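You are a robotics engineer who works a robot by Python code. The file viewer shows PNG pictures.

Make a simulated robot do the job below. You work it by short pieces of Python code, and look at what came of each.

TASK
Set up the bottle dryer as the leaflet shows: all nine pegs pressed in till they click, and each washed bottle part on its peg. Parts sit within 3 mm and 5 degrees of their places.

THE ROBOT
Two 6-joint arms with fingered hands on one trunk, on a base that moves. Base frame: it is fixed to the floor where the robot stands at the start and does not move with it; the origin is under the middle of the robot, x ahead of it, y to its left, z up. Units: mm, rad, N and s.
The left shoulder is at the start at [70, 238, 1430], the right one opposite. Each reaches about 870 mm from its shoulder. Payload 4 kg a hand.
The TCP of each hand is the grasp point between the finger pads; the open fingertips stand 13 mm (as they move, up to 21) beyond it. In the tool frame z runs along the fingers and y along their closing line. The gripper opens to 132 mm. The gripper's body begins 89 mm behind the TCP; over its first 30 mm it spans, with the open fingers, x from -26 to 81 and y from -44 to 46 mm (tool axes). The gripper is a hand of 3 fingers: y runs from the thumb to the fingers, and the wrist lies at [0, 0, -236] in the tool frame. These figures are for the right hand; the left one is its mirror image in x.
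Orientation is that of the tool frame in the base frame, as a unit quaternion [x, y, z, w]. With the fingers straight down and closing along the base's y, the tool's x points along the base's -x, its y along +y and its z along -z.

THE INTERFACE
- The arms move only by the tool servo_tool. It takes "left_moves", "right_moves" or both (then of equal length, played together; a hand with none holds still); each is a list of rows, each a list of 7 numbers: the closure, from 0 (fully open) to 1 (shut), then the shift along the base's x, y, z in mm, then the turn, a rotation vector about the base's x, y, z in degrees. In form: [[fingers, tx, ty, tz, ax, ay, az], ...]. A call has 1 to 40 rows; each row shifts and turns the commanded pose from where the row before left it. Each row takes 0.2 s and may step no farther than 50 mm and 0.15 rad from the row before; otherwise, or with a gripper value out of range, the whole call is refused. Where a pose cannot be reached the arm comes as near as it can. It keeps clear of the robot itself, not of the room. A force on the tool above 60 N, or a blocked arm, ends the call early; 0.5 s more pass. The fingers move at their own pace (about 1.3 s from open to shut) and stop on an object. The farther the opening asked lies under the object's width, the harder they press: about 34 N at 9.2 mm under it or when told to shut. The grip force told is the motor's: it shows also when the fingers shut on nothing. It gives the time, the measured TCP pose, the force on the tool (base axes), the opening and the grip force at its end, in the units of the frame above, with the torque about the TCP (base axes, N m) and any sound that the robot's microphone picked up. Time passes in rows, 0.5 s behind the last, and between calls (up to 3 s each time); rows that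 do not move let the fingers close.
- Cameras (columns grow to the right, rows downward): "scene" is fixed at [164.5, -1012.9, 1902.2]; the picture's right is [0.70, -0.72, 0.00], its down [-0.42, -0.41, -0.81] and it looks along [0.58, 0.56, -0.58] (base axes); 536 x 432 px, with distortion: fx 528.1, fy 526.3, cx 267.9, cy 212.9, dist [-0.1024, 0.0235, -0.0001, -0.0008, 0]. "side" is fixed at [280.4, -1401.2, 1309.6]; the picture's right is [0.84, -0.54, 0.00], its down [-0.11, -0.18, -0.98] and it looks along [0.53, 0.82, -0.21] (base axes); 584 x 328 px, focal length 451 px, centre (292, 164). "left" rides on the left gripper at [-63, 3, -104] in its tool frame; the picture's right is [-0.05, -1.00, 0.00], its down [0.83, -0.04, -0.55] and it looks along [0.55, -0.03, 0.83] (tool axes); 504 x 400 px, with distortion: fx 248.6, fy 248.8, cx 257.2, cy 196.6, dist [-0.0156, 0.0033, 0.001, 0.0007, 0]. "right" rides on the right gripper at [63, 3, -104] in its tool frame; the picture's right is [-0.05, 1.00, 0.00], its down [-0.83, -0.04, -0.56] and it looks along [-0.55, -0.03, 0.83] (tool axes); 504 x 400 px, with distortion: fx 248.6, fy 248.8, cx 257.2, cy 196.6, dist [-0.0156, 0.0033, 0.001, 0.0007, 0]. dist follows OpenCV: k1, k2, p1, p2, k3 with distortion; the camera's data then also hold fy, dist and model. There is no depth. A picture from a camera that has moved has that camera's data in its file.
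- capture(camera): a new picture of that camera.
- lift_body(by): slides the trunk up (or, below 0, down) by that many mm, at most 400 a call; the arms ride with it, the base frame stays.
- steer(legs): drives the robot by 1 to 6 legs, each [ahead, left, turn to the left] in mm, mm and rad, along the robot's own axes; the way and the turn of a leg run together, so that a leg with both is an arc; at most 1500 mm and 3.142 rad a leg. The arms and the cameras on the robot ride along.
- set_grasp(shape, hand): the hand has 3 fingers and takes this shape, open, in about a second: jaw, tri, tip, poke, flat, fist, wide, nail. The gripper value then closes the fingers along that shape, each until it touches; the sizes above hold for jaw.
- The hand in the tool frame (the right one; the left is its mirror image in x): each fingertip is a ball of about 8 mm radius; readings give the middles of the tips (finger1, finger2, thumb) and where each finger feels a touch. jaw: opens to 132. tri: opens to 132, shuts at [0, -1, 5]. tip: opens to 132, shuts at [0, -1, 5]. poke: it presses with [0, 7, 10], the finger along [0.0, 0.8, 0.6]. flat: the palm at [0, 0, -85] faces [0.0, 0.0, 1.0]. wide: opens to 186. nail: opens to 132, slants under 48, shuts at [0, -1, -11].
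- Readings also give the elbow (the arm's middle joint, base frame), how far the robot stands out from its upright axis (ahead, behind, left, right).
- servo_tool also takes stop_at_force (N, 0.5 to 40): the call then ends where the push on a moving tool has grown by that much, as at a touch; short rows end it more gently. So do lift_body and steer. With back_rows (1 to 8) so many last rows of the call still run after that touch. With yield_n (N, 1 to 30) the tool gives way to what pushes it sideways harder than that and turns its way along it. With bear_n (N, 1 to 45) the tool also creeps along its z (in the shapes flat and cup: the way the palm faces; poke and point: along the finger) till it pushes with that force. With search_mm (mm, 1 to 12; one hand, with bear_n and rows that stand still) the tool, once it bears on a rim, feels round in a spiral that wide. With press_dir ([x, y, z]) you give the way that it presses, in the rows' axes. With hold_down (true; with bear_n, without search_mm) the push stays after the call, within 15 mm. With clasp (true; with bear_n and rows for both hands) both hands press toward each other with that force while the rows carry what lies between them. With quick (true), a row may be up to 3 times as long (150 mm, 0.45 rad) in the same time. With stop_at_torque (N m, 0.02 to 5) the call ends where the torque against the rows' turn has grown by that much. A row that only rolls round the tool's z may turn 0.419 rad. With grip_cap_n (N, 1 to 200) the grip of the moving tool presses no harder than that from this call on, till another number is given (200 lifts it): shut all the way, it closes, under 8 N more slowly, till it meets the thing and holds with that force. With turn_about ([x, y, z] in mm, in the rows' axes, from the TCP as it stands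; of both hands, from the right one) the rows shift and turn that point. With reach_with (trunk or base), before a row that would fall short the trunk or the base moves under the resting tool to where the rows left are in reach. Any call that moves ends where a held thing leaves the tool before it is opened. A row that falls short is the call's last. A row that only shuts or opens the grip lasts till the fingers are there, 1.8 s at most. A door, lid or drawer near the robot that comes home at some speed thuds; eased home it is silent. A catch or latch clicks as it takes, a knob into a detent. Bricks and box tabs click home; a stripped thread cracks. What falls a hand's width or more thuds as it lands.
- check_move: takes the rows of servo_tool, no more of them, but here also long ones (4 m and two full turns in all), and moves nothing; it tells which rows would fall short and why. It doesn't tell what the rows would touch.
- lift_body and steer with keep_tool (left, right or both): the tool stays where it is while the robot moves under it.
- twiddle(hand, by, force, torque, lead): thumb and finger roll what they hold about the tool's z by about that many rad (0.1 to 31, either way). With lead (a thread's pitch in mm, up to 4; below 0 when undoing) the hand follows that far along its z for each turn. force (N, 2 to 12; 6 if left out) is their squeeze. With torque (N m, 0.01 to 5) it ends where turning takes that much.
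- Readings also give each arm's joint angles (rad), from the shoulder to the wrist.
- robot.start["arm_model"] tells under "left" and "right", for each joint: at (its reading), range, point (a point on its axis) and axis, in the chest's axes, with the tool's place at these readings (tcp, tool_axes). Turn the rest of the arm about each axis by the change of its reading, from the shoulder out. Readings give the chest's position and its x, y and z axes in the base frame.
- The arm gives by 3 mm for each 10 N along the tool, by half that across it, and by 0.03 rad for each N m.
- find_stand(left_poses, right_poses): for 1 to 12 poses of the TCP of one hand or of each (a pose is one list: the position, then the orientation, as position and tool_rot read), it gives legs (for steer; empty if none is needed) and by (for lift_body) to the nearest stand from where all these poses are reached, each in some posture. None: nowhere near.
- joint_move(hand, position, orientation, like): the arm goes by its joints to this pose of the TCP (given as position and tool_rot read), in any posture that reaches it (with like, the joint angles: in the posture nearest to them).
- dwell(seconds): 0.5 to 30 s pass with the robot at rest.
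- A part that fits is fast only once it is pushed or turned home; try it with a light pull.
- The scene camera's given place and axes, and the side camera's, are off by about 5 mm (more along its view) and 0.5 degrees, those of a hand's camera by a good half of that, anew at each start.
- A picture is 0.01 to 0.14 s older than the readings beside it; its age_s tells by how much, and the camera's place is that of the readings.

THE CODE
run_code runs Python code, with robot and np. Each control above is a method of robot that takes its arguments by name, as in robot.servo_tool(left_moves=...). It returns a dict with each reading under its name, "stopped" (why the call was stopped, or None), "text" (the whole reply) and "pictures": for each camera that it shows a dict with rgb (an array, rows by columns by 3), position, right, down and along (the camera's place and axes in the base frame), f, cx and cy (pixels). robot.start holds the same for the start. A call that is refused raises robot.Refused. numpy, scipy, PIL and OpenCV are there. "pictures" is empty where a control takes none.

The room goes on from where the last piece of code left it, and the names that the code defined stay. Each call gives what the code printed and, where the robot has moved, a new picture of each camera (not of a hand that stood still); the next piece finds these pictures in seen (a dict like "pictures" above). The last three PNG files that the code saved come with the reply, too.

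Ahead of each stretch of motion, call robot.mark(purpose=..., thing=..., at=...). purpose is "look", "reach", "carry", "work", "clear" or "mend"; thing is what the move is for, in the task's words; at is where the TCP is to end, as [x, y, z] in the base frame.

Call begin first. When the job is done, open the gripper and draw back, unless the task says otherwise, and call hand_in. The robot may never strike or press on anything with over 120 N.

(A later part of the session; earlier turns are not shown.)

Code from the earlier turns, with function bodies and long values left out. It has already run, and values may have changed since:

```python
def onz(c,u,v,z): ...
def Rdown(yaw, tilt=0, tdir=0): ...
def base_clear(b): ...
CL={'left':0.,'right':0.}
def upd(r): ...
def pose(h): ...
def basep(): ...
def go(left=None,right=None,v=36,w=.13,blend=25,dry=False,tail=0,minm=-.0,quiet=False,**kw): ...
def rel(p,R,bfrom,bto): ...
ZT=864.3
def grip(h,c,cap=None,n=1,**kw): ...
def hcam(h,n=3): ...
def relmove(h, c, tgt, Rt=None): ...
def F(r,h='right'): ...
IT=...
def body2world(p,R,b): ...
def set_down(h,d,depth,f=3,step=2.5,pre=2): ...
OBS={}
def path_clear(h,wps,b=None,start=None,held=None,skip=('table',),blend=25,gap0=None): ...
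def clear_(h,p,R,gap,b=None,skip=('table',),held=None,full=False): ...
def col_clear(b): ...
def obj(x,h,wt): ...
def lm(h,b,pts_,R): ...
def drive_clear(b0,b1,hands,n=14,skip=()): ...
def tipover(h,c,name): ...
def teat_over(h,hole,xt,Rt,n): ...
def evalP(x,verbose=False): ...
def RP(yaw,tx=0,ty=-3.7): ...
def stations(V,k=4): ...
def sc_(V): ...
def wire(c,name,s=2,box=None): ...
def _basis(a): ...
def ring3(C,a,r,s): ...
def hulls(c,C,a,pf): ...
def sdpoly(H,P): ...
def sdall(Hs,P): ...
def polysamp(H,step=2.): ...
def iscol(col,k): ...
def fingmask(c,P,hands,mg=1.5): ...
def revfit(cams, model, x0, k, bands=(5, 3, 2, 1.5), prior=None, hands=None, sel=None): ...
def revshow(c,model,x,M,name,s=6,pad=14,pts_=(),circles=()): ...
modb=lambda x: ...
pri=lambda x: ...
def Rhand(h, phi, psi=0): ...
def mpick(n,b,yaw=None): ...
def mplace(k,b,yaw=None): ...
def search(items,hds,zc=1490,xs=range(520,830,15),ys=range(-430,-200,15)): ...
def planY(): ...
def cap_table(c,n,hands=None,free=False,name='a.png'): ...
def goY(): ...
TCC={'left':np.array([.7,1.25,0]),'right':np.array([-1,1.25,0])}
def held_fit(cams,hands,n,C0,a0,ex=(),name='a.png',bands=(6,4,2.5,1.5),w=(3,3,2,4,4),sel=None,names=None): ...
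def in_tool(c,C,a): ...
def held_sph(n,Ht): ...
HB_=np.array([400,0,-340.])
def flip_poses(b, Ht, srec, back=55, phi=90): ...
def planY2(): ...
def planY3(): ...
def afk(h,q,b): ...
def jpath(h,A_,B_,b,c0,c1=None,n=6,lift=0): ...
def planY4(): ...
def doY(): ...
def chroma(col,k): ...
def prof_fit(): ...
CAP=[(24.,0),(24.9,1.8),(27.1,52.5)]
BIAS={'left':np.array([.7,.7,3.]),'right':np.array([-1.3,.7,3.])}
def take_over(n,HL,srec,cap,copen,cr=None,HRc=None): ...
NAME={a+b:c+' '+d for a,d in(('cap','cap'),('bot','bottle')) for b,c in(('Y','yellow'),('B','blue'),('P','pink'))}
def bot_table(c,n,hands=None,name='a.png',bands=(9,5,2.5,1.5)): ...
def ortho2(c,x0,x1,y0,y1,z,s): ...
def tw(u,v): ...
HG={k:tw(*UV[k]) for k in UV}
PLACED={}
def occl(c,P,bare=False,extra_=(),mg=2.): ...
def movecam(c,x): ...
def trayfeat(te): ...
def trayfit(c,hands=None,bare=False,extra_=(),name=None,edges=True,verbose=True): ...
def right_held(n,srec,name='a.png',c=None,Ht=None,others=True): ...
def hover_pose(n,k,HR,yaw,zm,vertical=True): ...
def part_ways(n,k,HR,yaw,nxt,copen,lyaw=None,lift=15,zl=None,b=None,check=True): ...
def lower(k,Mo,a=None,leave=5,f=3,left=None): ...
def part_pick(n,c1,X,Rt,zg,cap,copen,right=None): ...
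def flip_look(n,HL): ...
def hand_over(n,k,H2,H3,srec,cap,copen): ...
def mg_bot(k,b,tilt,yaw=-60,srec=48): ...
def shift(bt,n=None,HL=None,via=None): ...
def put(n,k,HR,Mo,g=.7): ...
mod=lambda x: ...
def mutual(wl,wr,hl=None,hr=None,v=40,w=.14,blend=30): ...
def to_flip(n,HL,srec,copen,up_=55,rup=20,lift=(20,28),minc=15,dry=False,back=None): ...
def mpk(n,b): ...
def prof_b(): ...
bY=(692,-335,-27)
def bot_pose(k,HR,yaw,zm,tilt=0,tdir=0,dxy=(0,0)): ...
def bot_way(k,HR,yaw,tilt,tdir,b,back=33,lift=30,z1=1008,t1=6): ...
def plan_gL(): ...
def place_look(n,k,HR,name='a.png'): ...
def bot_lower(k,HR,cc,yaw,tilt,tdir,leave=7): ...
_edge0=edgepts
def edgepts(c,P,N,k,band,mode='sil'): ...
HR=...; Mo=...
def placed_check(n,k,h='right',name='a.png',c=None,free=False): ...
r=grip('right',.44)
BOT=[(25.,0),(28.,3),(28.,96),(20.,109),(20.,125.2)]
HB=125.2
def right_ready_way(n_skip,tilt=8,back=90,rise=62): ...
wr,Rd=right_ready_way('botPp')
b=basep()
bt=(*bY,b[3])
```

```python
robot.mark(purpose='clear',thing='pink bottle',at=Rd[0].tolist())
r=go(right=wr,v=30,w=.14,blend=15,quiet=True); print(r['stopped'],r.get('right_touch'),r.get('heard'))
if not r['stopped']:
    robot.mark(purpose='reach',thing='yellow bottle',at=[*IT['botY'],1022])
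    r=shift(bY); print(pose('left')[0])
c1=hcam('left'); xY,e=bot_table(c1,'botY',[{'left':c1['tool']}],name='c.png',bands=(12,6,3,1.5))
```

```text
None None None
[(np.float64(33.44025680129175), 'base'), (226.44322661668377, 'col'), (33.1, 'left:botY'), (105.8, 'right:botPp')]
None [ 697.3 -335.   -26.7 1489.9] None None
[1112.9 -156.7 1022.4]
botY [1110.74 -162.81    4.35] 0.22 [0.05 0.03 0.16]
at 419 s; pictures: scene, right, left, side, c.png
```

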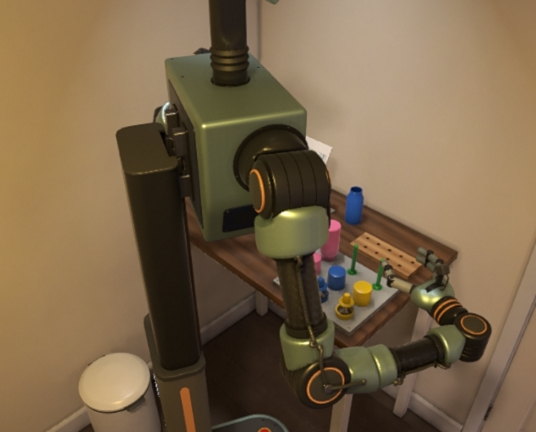

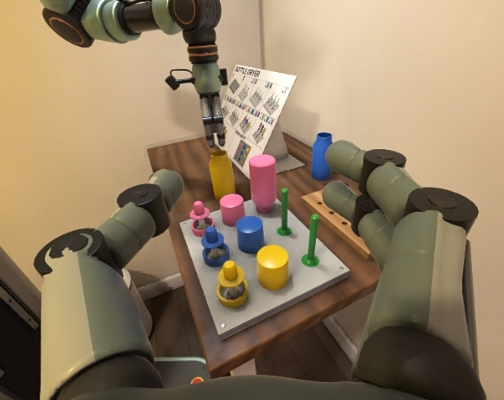

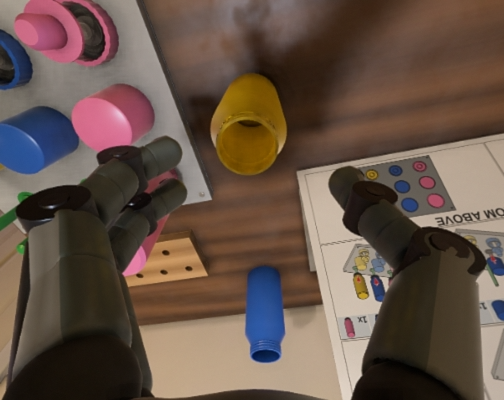

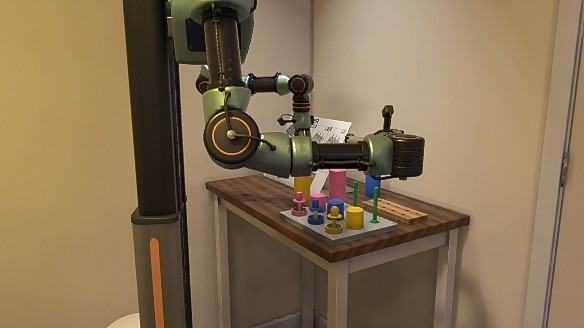

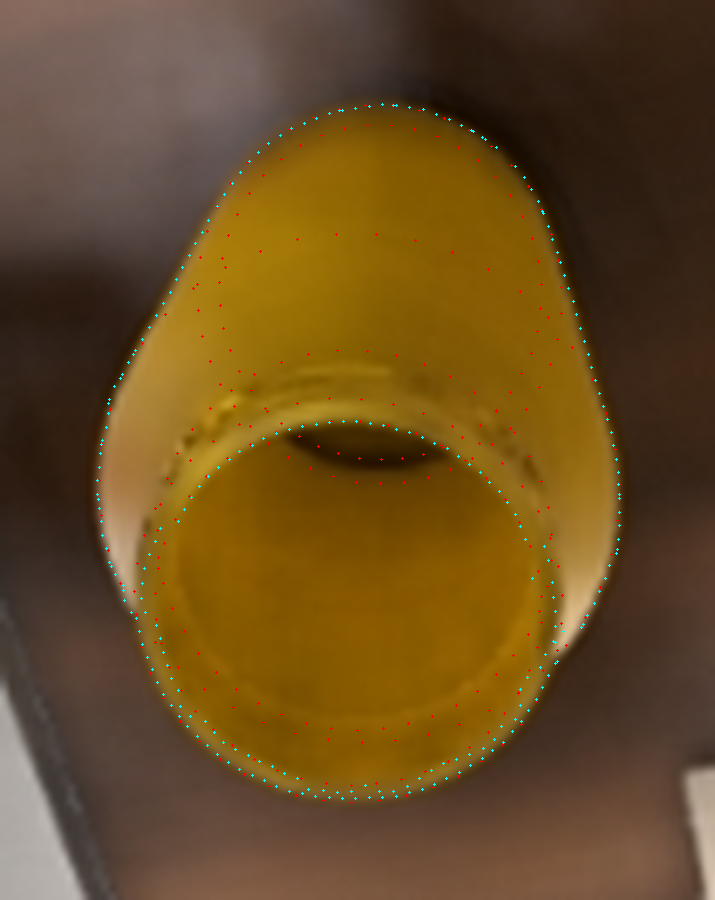

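```python
BIAS['left']=np.array([.3,.3,-.3])
cV=hcam('right',5); x,cc=placed_check('botP','gL',c=cV,name='d.png')
def part_pick(n,c1,X,Rt,zg,cap,copen,right=None):
    h='left'; t=np.array([*X[:2],zg])-Rt@TCC[h]; t,Rr=relmove(h,c1,t,Rt); p=pose(h)[0]
    w=[((*t[:2],p[2]-(p[2]-t[2])*.3),Rr,copen),(t,Rr,copen)]
    s=path_clear('left',w,skip=(n,'table'),blend=6); print('L',s); assert float(s.split()[1])>8 and float(s.split()[-1])>.0
    robot.mark(purpose='reach',thing=NAME[n],at=t.tolist())
    r=go(left=w,right=right,v=20,blend=6,quiet=True); print(pose(h)[0],'F',r[h+'_ft_force'],r.get(h+'_touch'),r['stopped'])
    if r['stopped'] or r.get(h+'_touch'): return r,None
    r=upd(robot.servo_tool(left_moves=[[1,0,0,0,0,0,0]]*3,grip_cap_n=cap)); CL[h]=1; OBS.pop(n,None)
    print('gap',r[h+'_finger_gap'],'grip',r[h+'_finger_force'],'tips',r[h+'_fingertips'],'touch',r.get(h+'_touch'),'F',F(r,h),r.get('heard'),r['stopped'])
    c3=hcam('left'); C,a=held_fit([c3],[{'left':c3['tool']}],n,(X[0],X[1],850.5),(0,0,1),ex=[(18.05,HB,'up')],w=(2,2,1.5,1,1)); Ht=in_tool(c3,C,a); print('in tool',Ht[0],np.round(Ht[1],3).tolist())
    return r,Ht
x,e=bot_table(c1,'botB',[{'left':c1['tool']}],name='c.png')
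r,HL=part_pick('botY',c1,xY,Rdown(163),939,15,.44)
if HL: to_flip('botY',HL,46,.44,up_=60,rup=0,lift=(30,0),back=90,dry=True)
```

```text
tray lock [-0.11  0.15 -0.18  2.63 -3.79 -2.08] med 0.09 px {'e0': (68, 0.0), 'e1': (44, 0.1), 'e2': (56, 0.1), 'e3': (15, -0.5), 'gM': (27, -0.5), 'gR': (30, -0.3)}
botP on gL off [-2.39 -4.79] dz [2.37] e 0.21 [0.56 1.11 0.67]
botB [1392.09 -213.18    0.69] 0.2 [0.6  0.14 0.29]
L clear 50.2 (capPp at [1110. -161.  940.]), margin 0.30
[1110.2 -164.1  939.7] F [0.5, 0.1, 0.5] None None
gap 48.2 grip 15.1 tips [[-11.9, 33.0, 4.6], [12.2, 32.4, 5.1], [0.6, -31.8, 4.1]] touch [[-9.9, 26.3, 4.9], [10.0, 28.1, 4.6], [0.0, -26.2, 3.9]] F [0.16 0.1  0.09] None None
botY fit [-2.08 -0.41  0.17 -0.62 -0.15] e 0.2 sd [0.02 0.03 0.04 0.02 0.03] npts [200, 133]
in tool [ 0.41  0.68 88.72] [0.006, 0.007, -1.0]
L clear -0.3 (teatPp at [1077. -271. 1020.]), margin 0.23 
R clear 231.1 (teatYp at [1004. -612. 1151.]), margin 0.45 
mutual [401, 398, 394, 373, 346, 319, 292, 266, 229, 186, 144, 106, 74, 51, 41, 36]
at 423 s; pictures: scene, right, left, side, d.png, c.png, a.png
```

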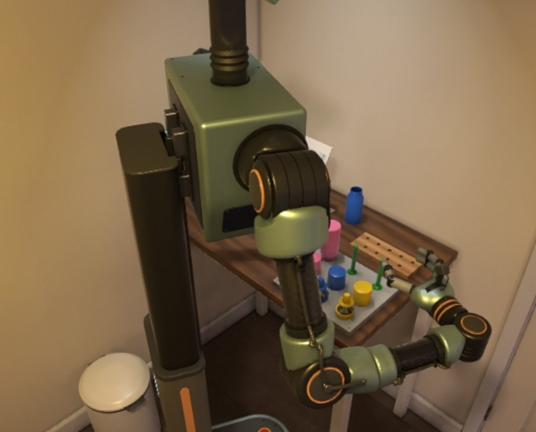

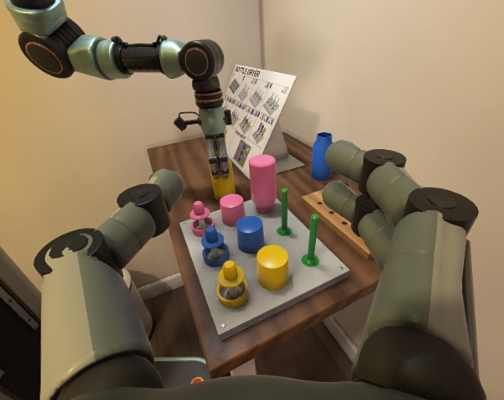

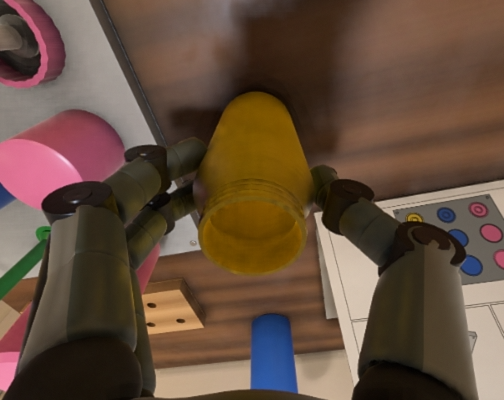

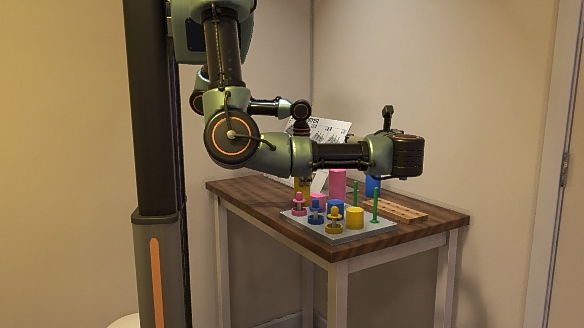

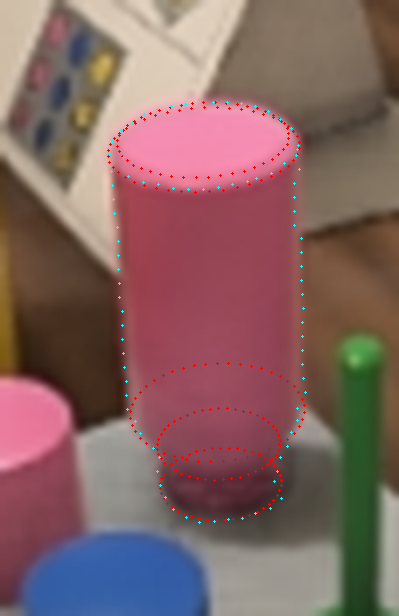

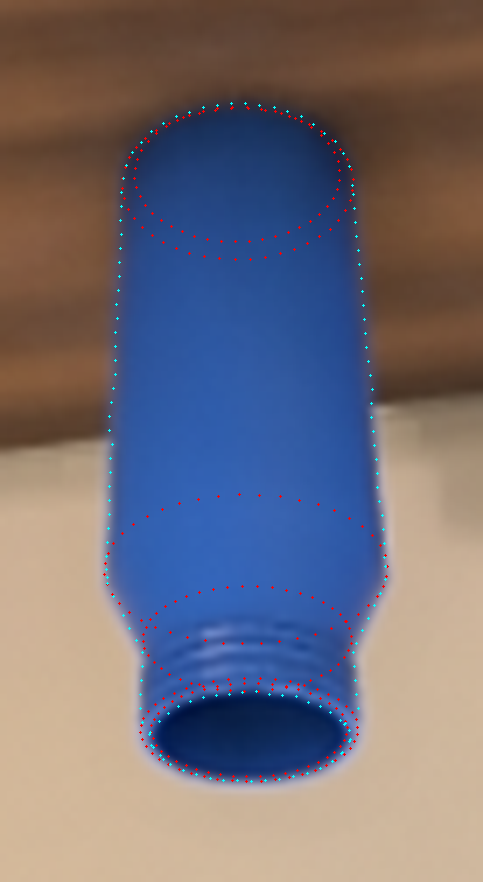

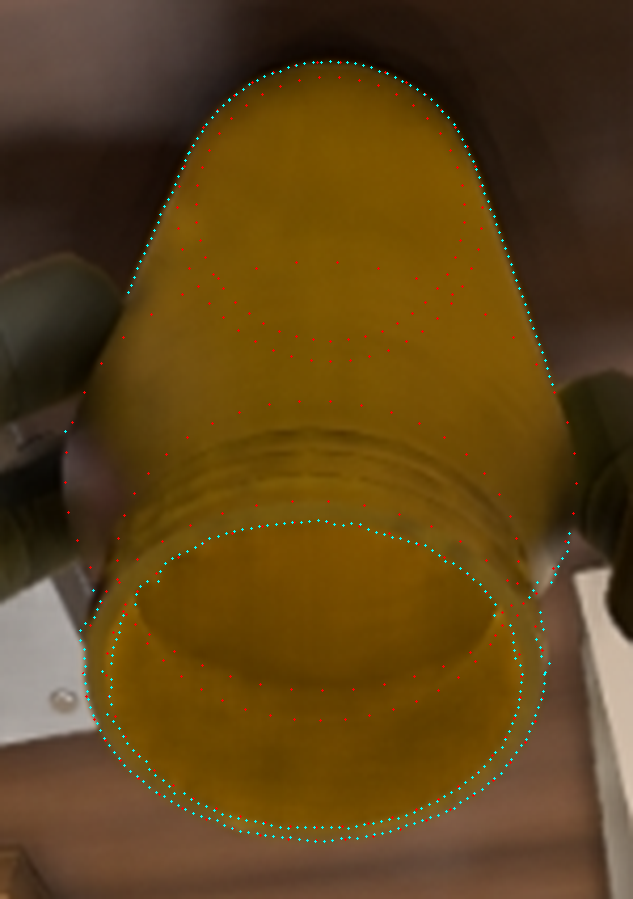

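```python
for u_,l_ in ((90,30),(110,30),(110,50),(130,20),(130,40)):
    print(u_,l_); to_flip('botY',HL,46,.44,up_=u_,rup=0,lift=(l_,0),back=90,dry=True)
```

```text
90 30
L clear 20.6 (teatPp at [1078. -267. 1042.]), margin 0.23 
R clear 231.1 (teatYp at [1004. -612. 1151.]), margin 0.45 
mutual [401, 398, 394, 384, 363, 339, 314, 290, 263, 221, 180, 141, 105, 74, 52, 42, 36]
110 30
L clear 35.1 (teatPp at [1079. -266. 1058.]), margin 0.23 
R clear 231.1 (teatYp at [1004. -612. 1151.]), margin 0.45 
mutual [401, 398, 395, 387, 373, 353, 332, 309, 287, 252, 212, 173, 137, 103, 74, 53, 42, 36]
110 50
L clear 45.1 (botPp at [1086. -238. 1068.]), margin 0.23 
R clear 231.1 (teatYp at [1004. -612. 1151.]), margin 0.45 
mutual [401, 398, 395, 387, 373, 353, 331, 309, 284, 243, 203, 165, 129, 98, 72, 52, 42, 36]
130 20
L clear 42.1 (teatPp at [1082. -264. 1064.]), margin 0.20 
R clear 231.1 (teatYp at [1004. -612. 1151.]), margin 0.45 
mutual [401, 398, 394, 386, 377, 361, 341, 320, 298, 265, 225, 185, 147, 112, 80, 56, 43, 36]
130 40
L clear 45.4 (botPp at [1088. -236. 1077.]), margin 0.19 
R clear 231.1 (teatYp at [1004. -612. 1151.]), margin 0.45 
mutual [401, 398, 394, 386, 377, 361, 340, 319, 297, 256, 216, 177, 140, 106, 77, 55, 43, 36]
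at 423 s; pictures: none, as the robot has not moved
```

```python
def left_to_flip(n,HL,up_,lift,pre=()):
    b=basep(); pl,Rl=pose('left'); L=body2world(HB_+[0,25,0],Rhand('left',90),b); s1=(pl+[0,0,up_],Rl) if not pre else pre[-1][:2]
    wl=(list(pre) or [(*s1,1)])+jpath('left',s1,L,b,1,lift=lift); s=path_clear('left',wl,held=held_sph(n,HL),gap0=49,blend=30); print(s)
    assert float(s.split()[1])>20 and float(s.split()[-1])>.05
    robot.mark(purpose='carry',thing=NAME[n],at=L[0].tolist())
    r=go(left=wl,v=38,w=.14,blend=30,quiet=True); print(r['stopped'],r['left_finger_gap'],r.get('left_touch'),r.get('heard')); return r
r=left_to_flip('botY',HL,115,45)
H2,H3,cl,cr=flip_look('botY',HL)
```

```text
clear 45.1 (botPp at [1087. -236. 1068.]), margin 0.22
None 48.0 [[-9.6, 26.1, 5.0], [9.7, 28.1, 4.9], [-0.4, -26.1, 3.4]] None
botY fit [ 0.11 -0.12 -0.22  0.09  0.1 ] e 0.16 sd [0.02 0.06 0.07 0.03 0.06] npts [208]
left tool [ 0.63  0.66 88.94] [0.004, 0.005, -1.0]
botY fit [-0.55  0.11  1.7  -0.24  0.67] e 0.24 sd [0.08 0.05 0.21 0.1  0.06] npts [153]
right tool: by left [-1.99  5.65 54.22] by right [-1.69  6.28 55.93] [0.013, -0.007, 1.0]
at 427 s; pictures: scene, right, left, side, a.png, b.png
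```

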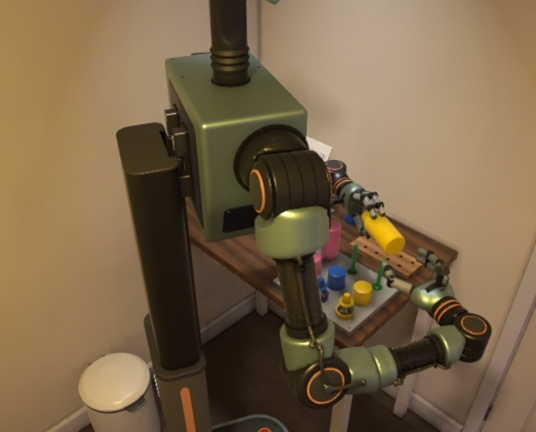

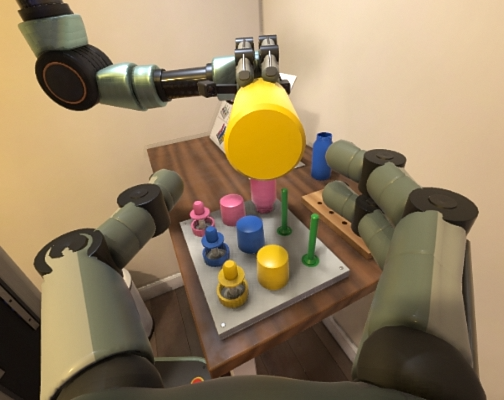

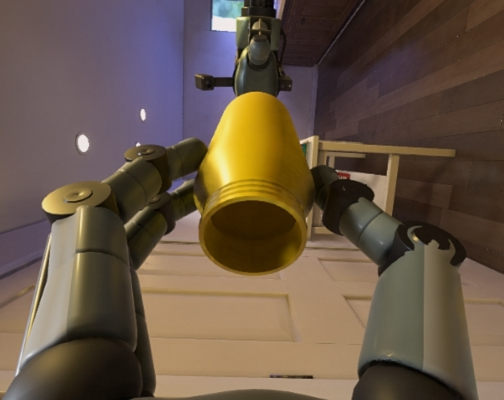

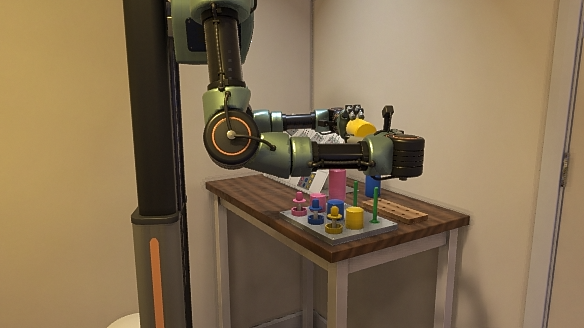

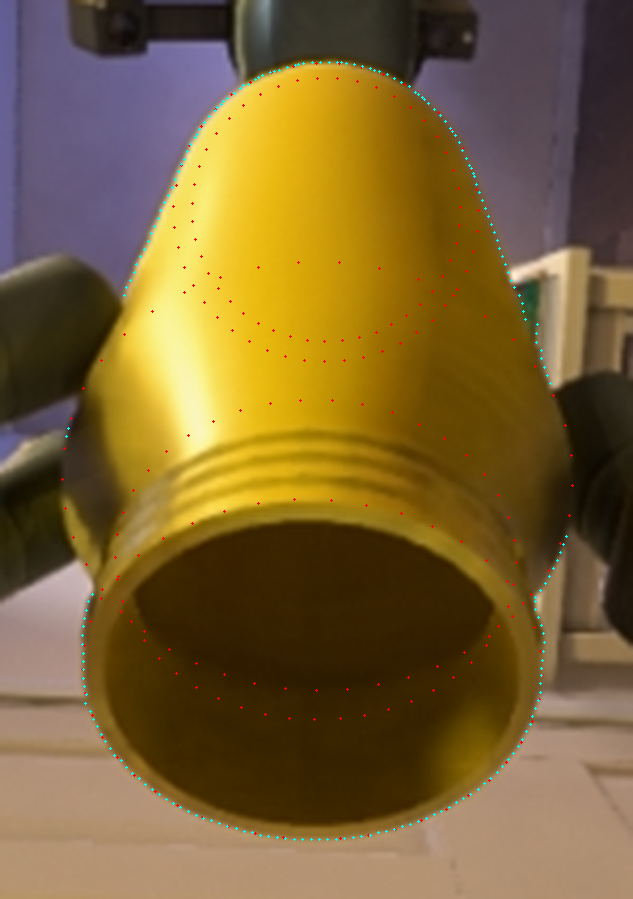

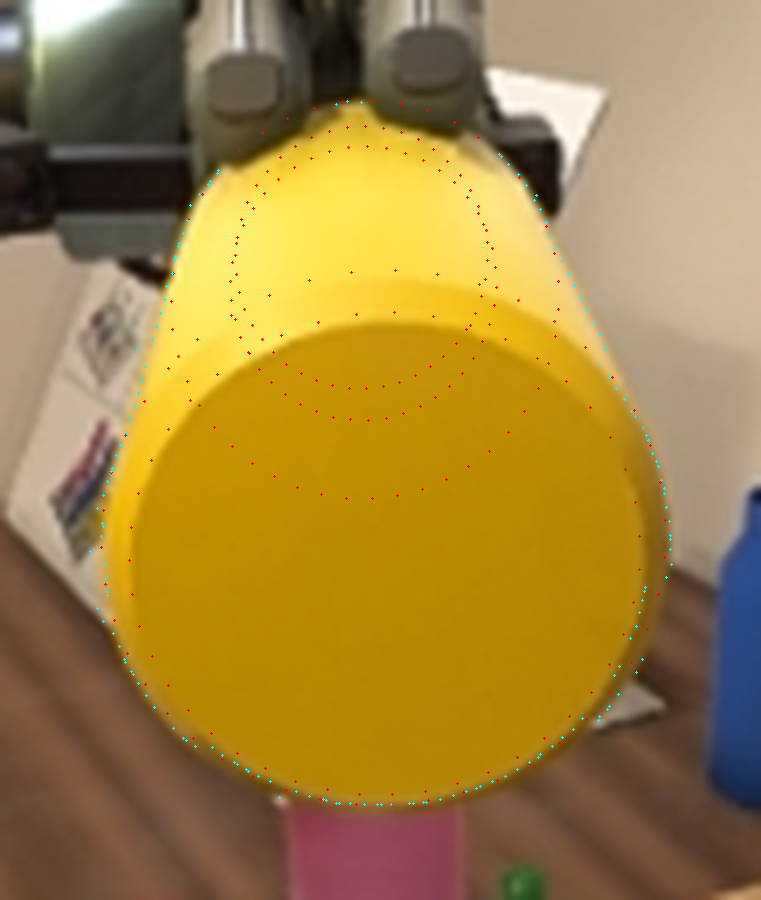

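```python
print('easel foot',onz(cl,455,152,0), onz(cl,385,235,0))
def right_held(n,srec,name='a.png',c=None,Ht=None,others=True):
    c=c or hcam('right'); pb,Rb=c['tool']; hd={'right':c['tool']}
    if others: hd['left']=pose('left')
    Ht=Ht or (np.array([-1.,1.,4.5-srec+3]),np.array([0,0,1.])); pf=BOT
    C,a=held_fit([c],[hd],n,pb+Rb@Ht[0],Rb@Ht[1],name=name,ex=[(25,0,'any')],bands=(8,5,3,2,1.5)); Ht=in_tool(c,C,a); print('closed end',Ht[0],'axis',np.round(Ht[1],3).tolist(),'mouth',Ht[0]+Ht[1]*pf[-1][1]); return Ht,c
HR=hand_over('botY','gR',H2,H3,46,15,.44)
for b in ((590,-320,33),(600,-320,33),(610,-320,32),(620,-310,30),(600,-335,35),(620,-320,33),(640,-310,33)):
    bb=(*b,1490); print(b,round(base_clear(bb)),mg_bot('gR',bb,0,-45),mg_bot('gM',bb,0,-80),mg_bot('gM',bb,6,-80))
```

```text
easel foot [  926.3  -1753.07     0.  ] [ 1582.32 -2363.49     0.  ]
left says [-0.72  3.69 50.61] right cam says [-0.39  5.58 52.93]
[1045.9 -529.5 1149.7] [1045.32 -531.13 1150.61] None None [-0.3, -0.4, 0.7] [0.6, -0.1, 0.0]
left gap 48.0 grip 15.3 touch [[-9.9, 25.4, 4.6], [10.3, 28.2, 4.5], [0.2, -26.2, 4.4]] F [-0.16  0.   -0.4 ] M [0.02, 0.02, -0.01]
right gap 48.7 grip 14.6 touch [[9.4, 26.8, 5.2], [-9.9, 28.1, 5.8], [-0.2, -26.9, 4.3]] F [ 0.29 -0.16 -0.02] M [0.04, -0.02, -0.01]
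None None
None 74.2 None 48.7 [[10.2, 27.0, 5.2], [-9.8, 27.8, 5.6], [0.0, -26.2, 4.6]] None
botY fit [ 0.75 -0.17 -1.76 -0.24  0.24] e 0.16 sd [0.03 0.03 0.03 0.02 0.04] npts [212, 84]
closed end [ -2.01   1.43 -40.26] axis [0.004, -0.004, 1.0] mouth [-1.48  0.9  84.94]
(590, -320, 33) 42 [0.33, 0.35, 0.39, 0.49] [0.07, 0.14, 0.21, 0.38] [0.2, 0.21, 0.21, 0.38]
(600, -320, 33) 43 [0.35, 0.37, 0.4, 0.5] [0.06, 0.13, 0.21, 0.37] [0.2, 0.2, 0.21, 0.37]
(610, -320, 32) 46 [0.32, 0.34, 0.38, 0.48] [0.04, 0.11, 0.19, 0.36] [0.17, 0.18, 0.19, 0.36]
(620, -310, 30) 43 [0.28, 0.31, 0.35, 0.46] [0.02, 0.09, 0.18, 0.35] [0.14, 0.16, 0.18, 0.35]
(600, -335, 35) 55 [0.38, 0.39, 0.42, 0.51] [0.07, 0.14, 0.21, 0.37] [0.21, 0.21, 0.21, 0.37]
(620, -320, 33) 46 [0.38, 0.4, 0.42, 0.5] [0.05, 0.12, 0.2, 0.36] [0.19, 0.2, 0.2, 0.36]
(640, -310, 33) 43 [0.24, 0.37, 0.48, 0.54] [0.07, 0.13, 0.2, 0.36] [0.22, 0.21, 0.2, 0.36]
at 432 s; pictures: scene, right, left, side, a.png
```

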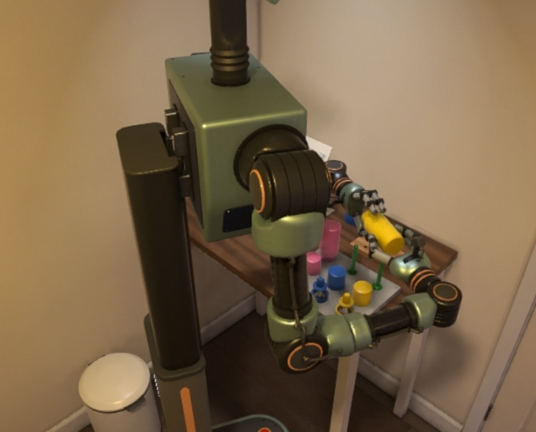

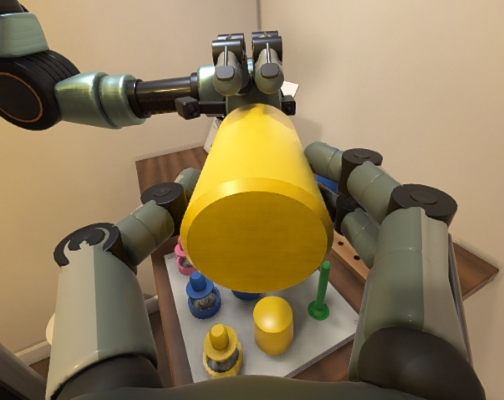

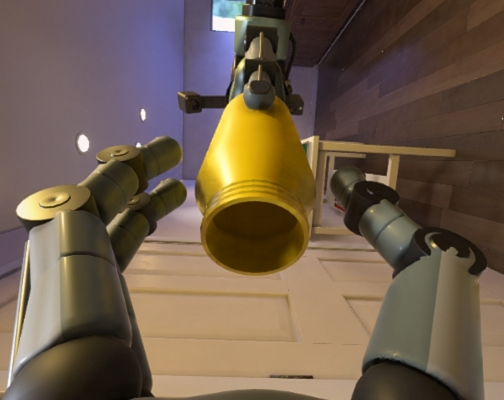

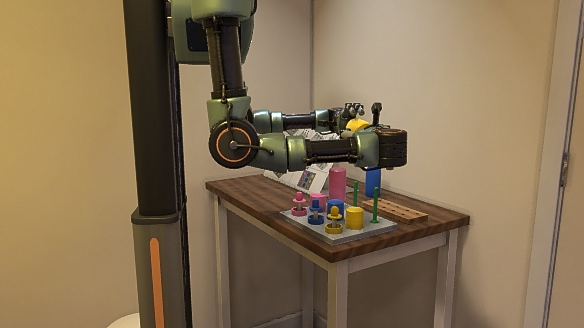

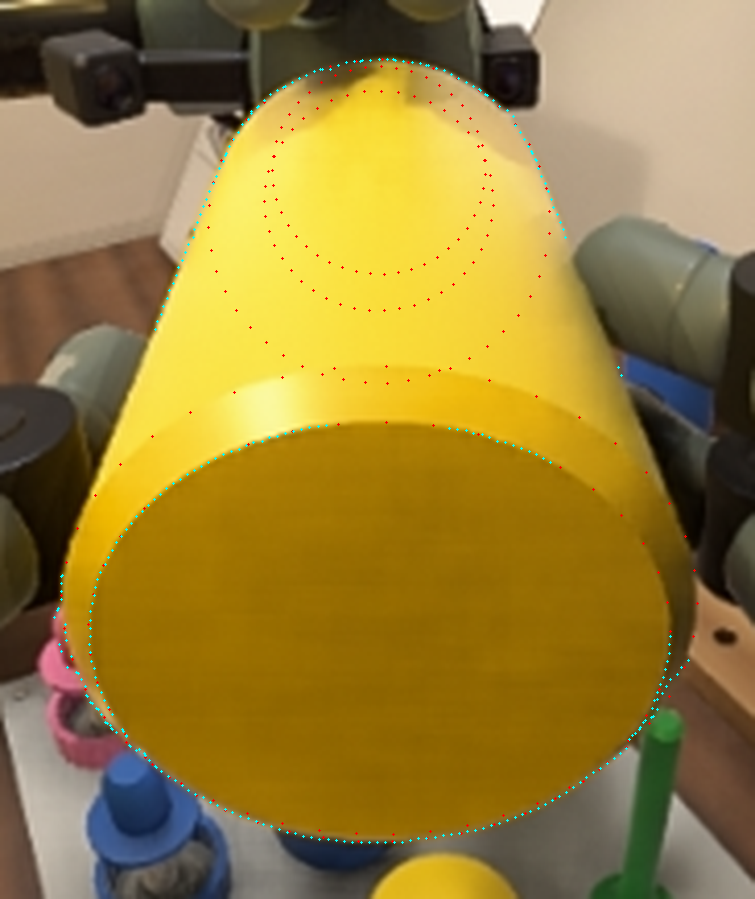

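```python
bG=(630,-320,32.5); IT['botB']=(1392.5,-212.3); OBS['botB']=(*IT['botB'],28.5,976)
def plan_YB():
    b=basep(); pl,Rl=pose('left'); pr,Rr=pose('right'); s2=(pl-Rl[:,2]*33,Rl); s1=(pr-Rr[:,2]*33,Rr)
    Rg=Rdown(165); pg=np.array([*IT['botB'],1022.])
    wl=[(*s2,.44)]+jpath('left',s2,(pg+[0,0,25],Rg),b,.44,lift=25)+[(pg,Rg,.44)]
    ph=rel(*bot_pose('gR',HR,-45,1000),(*bG,b[3]),b); wr=[(*s1,1)]+jpath('right',s1,ph,b,1,lift=10)
    print(ph[0],'L',path_clear('left',wl,skip=(),blend=20),'R',path_clear('right',wr,held=held_sph('botY',HR),gap0=49,skip=(),blend=20),mutual(wl,wr,None,held_sph('botY',HR),blend=20)[:7])
    print(clear_('left',np.array([*IT['botB'],939.]),Rg,74,b,skip=('botB','table'),full=True))
    return wl,wr
wl,wr=plan_YB(); args=go(left=wl,right=wr,v=38,w=.13,blend=20,dry=True)
```

```text
[ 840.34 -869.44 1084.93] L clear 35.7 (botB at [1392. -212. 1022.]), margin 0.24 R clear 130.2 (teatYp at [ 975. -628. 1097.]), margin 0.21 [8, 12, 27, 53, 86, 131, 180]
[(43.3, 'leaf'), (66.0, 'wallB'), (97.8, 'brace-54'), (150.6, 'botPp')]
left rows 17 min margin 0.240 at 0 q end [ 0.57  0.38  0.    1.07  0.32 -1.67 -1.55] elbow [1086. -132. 1256.]
right rows 17 min margin 0.208 at 0 q end [-0.21  1.03  0.    2.04  0.99 -1.61  0.18] elbow [ 527. -823. 1323.]
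every row is in reach
left fingertips at the last pose, as now bent (base frame): [[1370.0, -254.0, 1016.0], [1393.0, -261.0, 1016.0], [1405.0, -170.0, 1016.0]]
right fingertips at the last pose, as now bent (base frame): [[875.0, -867.0, 1081.0], [869.0, -890.0, 1081.0], [809.0, -863.0, 1082.0]]
at 432 s; pictures: scene, side
```

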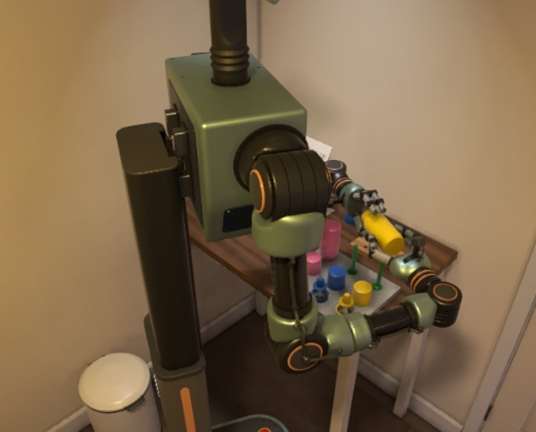

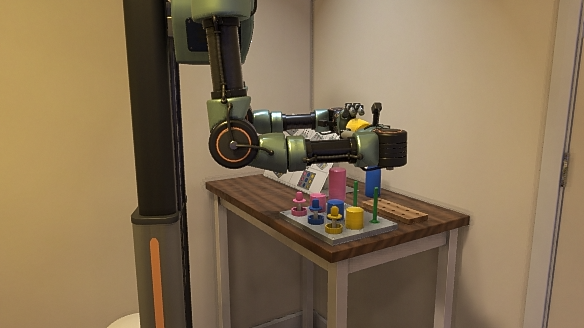

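```python
robot.mark(purpose='reach',thing='blue bottle',at=[*IT['botB'],1022])
r=go(left=wl,right=wr,v=38,w=.13,blend=20,quiet=True); print(r['stopped'],r.get('right_touch'),r.get('heard'),pose('left')[0],pose('right')[0])
c1=hcam('left'); xB,e=bot_table(c1,'botB',[{'left':c1['tool']}],name='c.png',bands=(10,6,3,1.5))
```

```text
None [[10.4, 26.6, 5.2], [-10.2, 27.4, 4.5], [0.1, -25.9, 4.0]] None [1393.2 -213.7 1023.1] [ 839.8 -871.  1086.2]
botB [1391.75 -212.5     4.52] 0.17 [0.06 0.03 0.12]
at 436 s; pictures: scene, right, left, side, c.png
```

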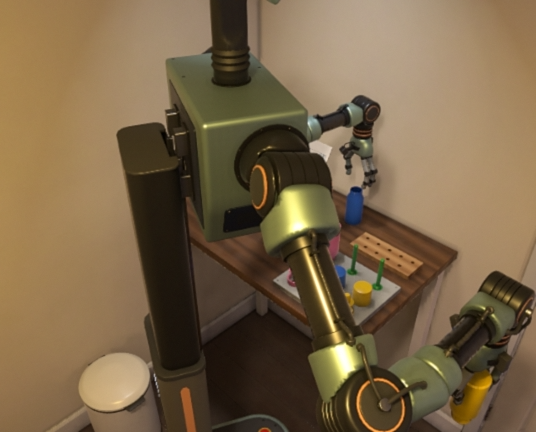

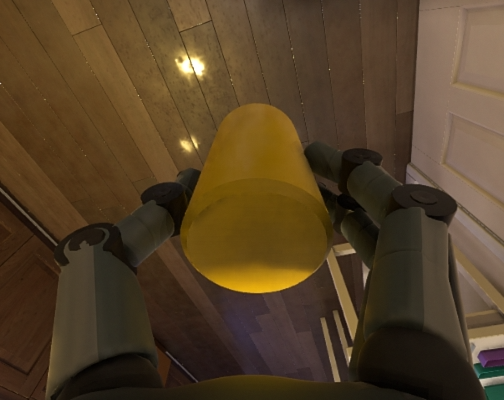

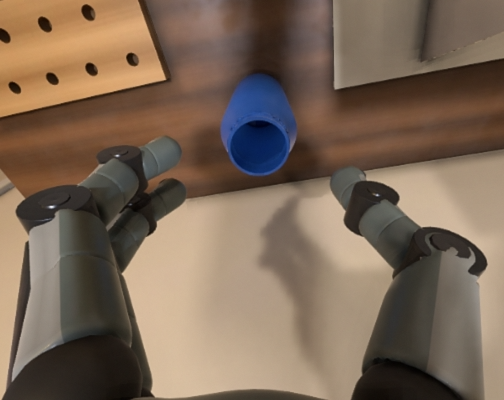

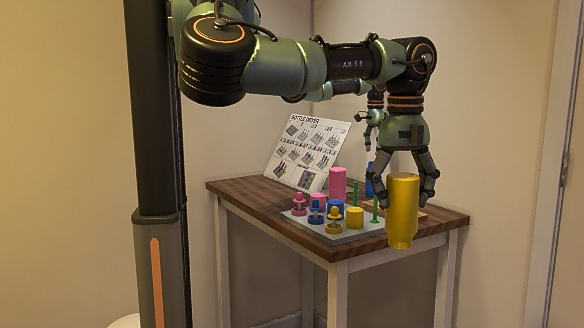

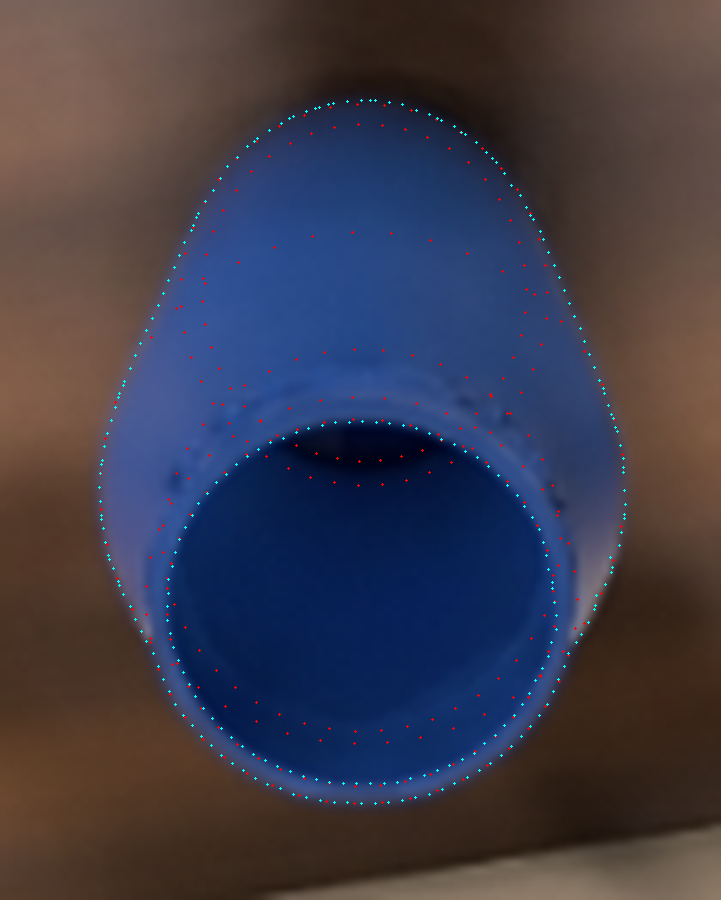

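```python
r,HL=part_pick('botB',c1,xB,Rdown(165),939,15,.44)
def planB():
    b=basep(); pl,Rl=pose('left'); L=body2world(HB_+[0,25,0],Rhand('left',90),b); hs=held_sph('botB',HL)
    for u_,l_ in ((60,40),(90,40),(90,60),(120,40),(120,60)):
        s1=(pl+[0,0,u_],Rl); wl=[(*s1,1)]+jpath('left',s1,L,b,1,lift=l_); print(u_,l_,path_clear('left',wl,held=hs,gap0=49,blend=30))
    print(drive_clear(b,(*bG,b[3]),{'left':(*L,49,hs),'right':(*pose('right'),49,held_sph('botY',HR))},n=24))
if HL: planB()
```

```text
L clear 39.8 (leaf at [1392. -211.  985.]), margin 0.33
[1391.  -213.7  936.2] F [-1.0, 0.2, -0.1] None None
gap 48.6 grip 15.0 tips [[-11.6, 31.3, 4.3], [12.4, 32.9, 5.0], [-0.4, -33.2, 4.1]] touch [[-8.8, 26.8, 5.3], [9.1, 28.2, 5.4], [-0.4, -26.4, 4.3]] F [ 0.16 -0.05  0.  ] None None
botB fit [-1.19  0.17  0.11 -0.6  -0.22] e 0.15 sd [0.02 0.03 0.04 0.02 0.02] npts [213, 137]
in tool [ 0.32  0.15 87.3 ] [0.007, 0.01, -1.0]
60 40 clear 5.9 (gR at [1203. -426. 1052.]), margin 0.23
90 40 clear 18.0 (gR at [1201. -423. 1065.]), margin 0.23
90 60 clear 35.5 (gR at [1206. -419. 1082.]), margin 0.23
120 40 clear 29.6 (gR at [1197. -422. 1078.]), margin 0.21
120 60 clear 40.8 (leaf at [1391. -213.  986.]), margin 0.18
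[(np.float64(50.17810978439988), 'base'), (259.0715388864876, 'col'), (99.1, 'left:botPp'), (28.5, 'right:gR')]
at 440 s; pictures: scene, left, side, a.png
```

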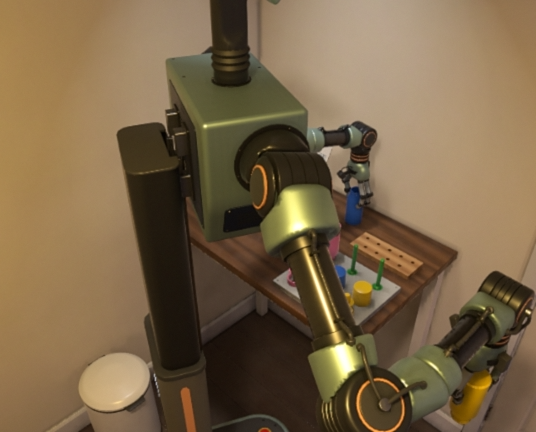

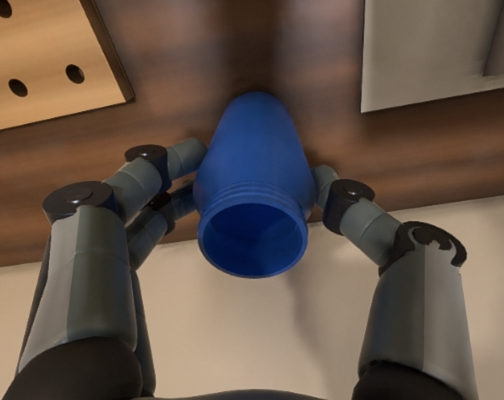

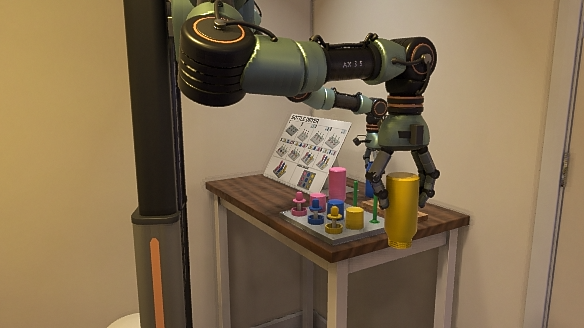

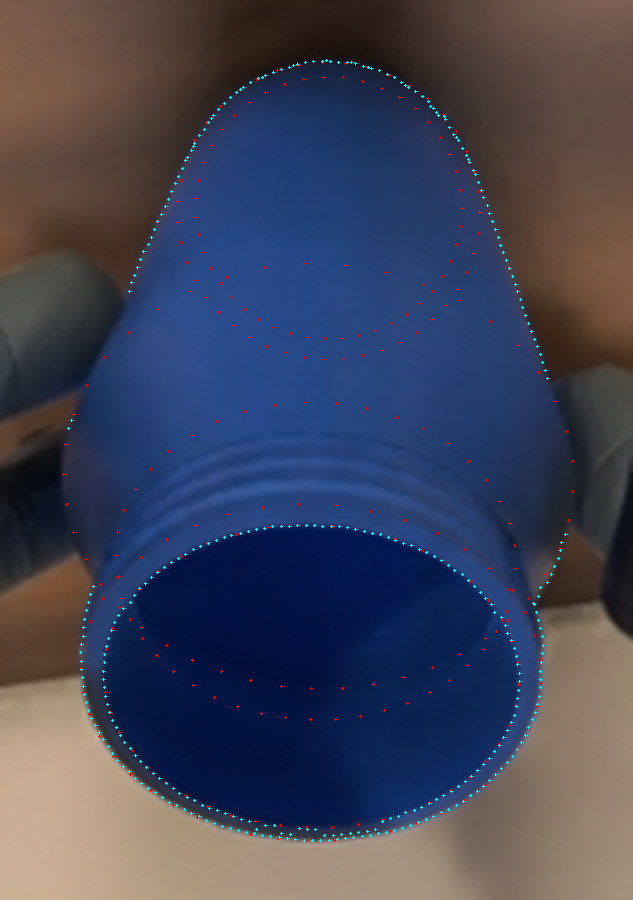

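```python
r=left_to_flip('botB',HL,105,65)
if not r['stopped']:
    robot.mark(purpose='carry',thing='yellow bottle',at=[*HG['gR'],1085])
    r=shift(bG,'botB',HL); print(r.get('right_touch'),pose('right')[0])
HR,Mo,a,cc=place_look('botY','gR',HR)
```

```text
clear 40.8 (leaf at [1391. -213.  986.]), margin 0.20
None 48.2 [[-8.9, 26.6, 5.8], [8.9, 28.0, 4.3], [-0.5, -26.9, 3.8]] None
[(np.float64(50.17810978439988), 'base'), (259.0715388864876, 'col'), (98.1, 'left:botPp'), (101.3, 'right:gR')]
None [ 629.7 -318.8   32.4 1490.2] [[-7.7, 27.4, 5.6], [10.3, 28.3, 5.2], [-0.6, -27.1, 4.1]] None
[[9.1, 26.6, 4.7], [-9.7, 27.8, 5.1], [0.1, -25.6, 4.0]] [1162.5 -468.1 1085.6]
botY fit [ 0.13 -0.24  0.15 -0.08  0.11] e 0.13 sd [0.03 0.03 0.03 0.03 0.02] npts [207, 93]
tray lock [ 0.03 -0.04  0.14  1.89  0.53 -0.91] med 0.06 px {'e1': (38, 0.1), 'e2': (44, 0.0), 'gM': (30, -0.1), 'gR': (26, -0.1)}
in tool [ -2.43   1.53 -40.1 ] [0.007, -0.005, 1.0] | mouth off peg [2.85 3.39] height 135.7 tilt [-0.3  0.3]
at 448 s; pictures: scene, right, left, side, a.png, b.png
```

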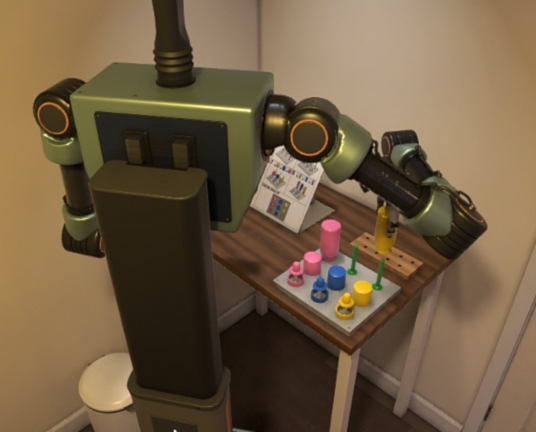

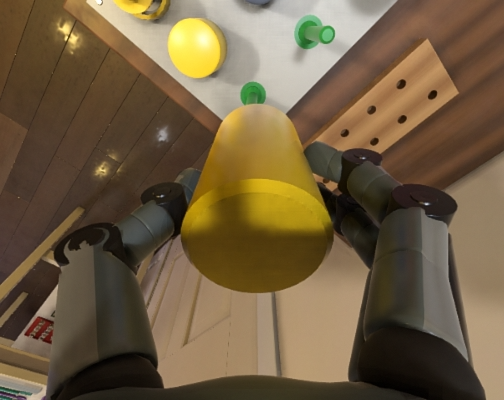

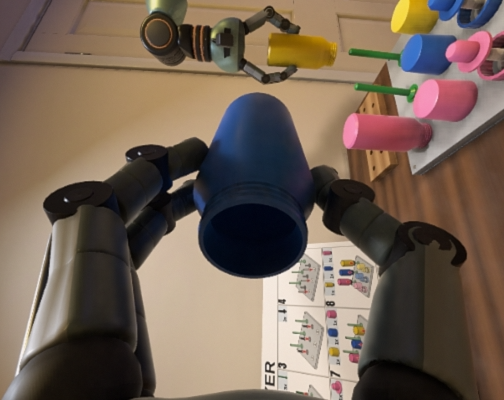

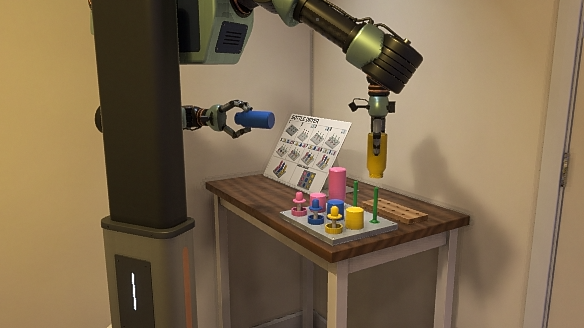

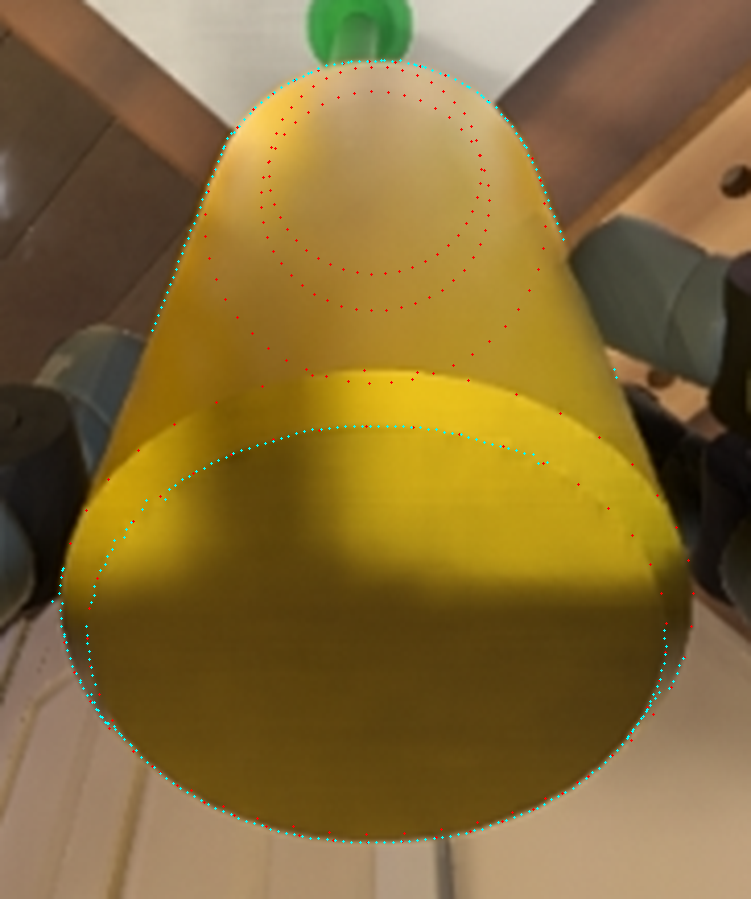

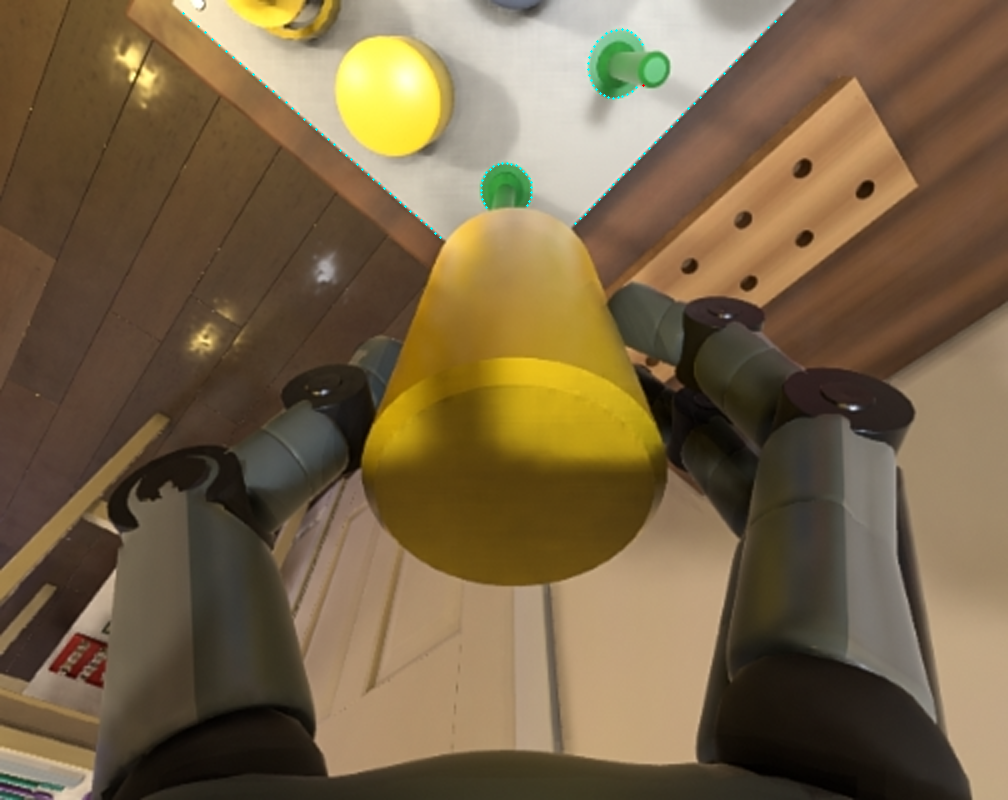

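```python
def bot_lower(k,HR,cc,yaw,tilt,tdir,leave=7,first=None):
    w=[]
    for zm,t in ([(first,tilt)] if first else [])+[(955,tilt*.6),(922,0),(ZT+leave,0)]:
        p,R=bot_pose(k,HR,yaw,zm,t,tdir); w.append((*relmove('right',cc,p,R),1))
    print(path_clear('right',w,skip=(k,'table'),held=held_sph('bot',HR),gap0=49,blend=8))
    r=go(right=w,v=13,w=.05,blend=8,quiet=True); print(pose('right')[0],r['stopped'],r['right_ft_force'],r.get('right_touch'),r.get('heard')); return r
robot.mark(purpose='carry',thing='yellow bottle',at=[*HG['gR'],951])
r=bot_lower('gR',HR,cc,-45,0,0,first=983)
HR,Mo,a,cc=place_look('botY','gR',HR)
```

```text
clear 18.4 (capYp at [1159. -471.  964.]), margin 0.33
[1159.4 -469.3  958.1] None [-0.5, 1.2, 0.4] [[10.1, 26.5, 5.3], [-9.4, 28.0, 4.6], [0.2, -26.1, 4.3]] None
botY fit [ 0.02 -0.03 -0.03  0.02  0.01] e 0.11 sd [0.03 0.03 0.03 0.03 0.02] npts [205, 88]
tray lock [ 0.03 -0.03  0.    1.26 -0.07 -0.53] med 0.05 px {'e1': (19, 0.0), 'e2': (34, 0.0), 'gM': (25, -0.0)}
in tool [ -2.45   1.56 -40.13] [0.006, -0.005, 1.0] | mouth off peg [-1.89 -0.02] height 8.1 tilt [ 0.  -0.1]
at 451 s; pictures: scene, right, side, a.png, b.png
```

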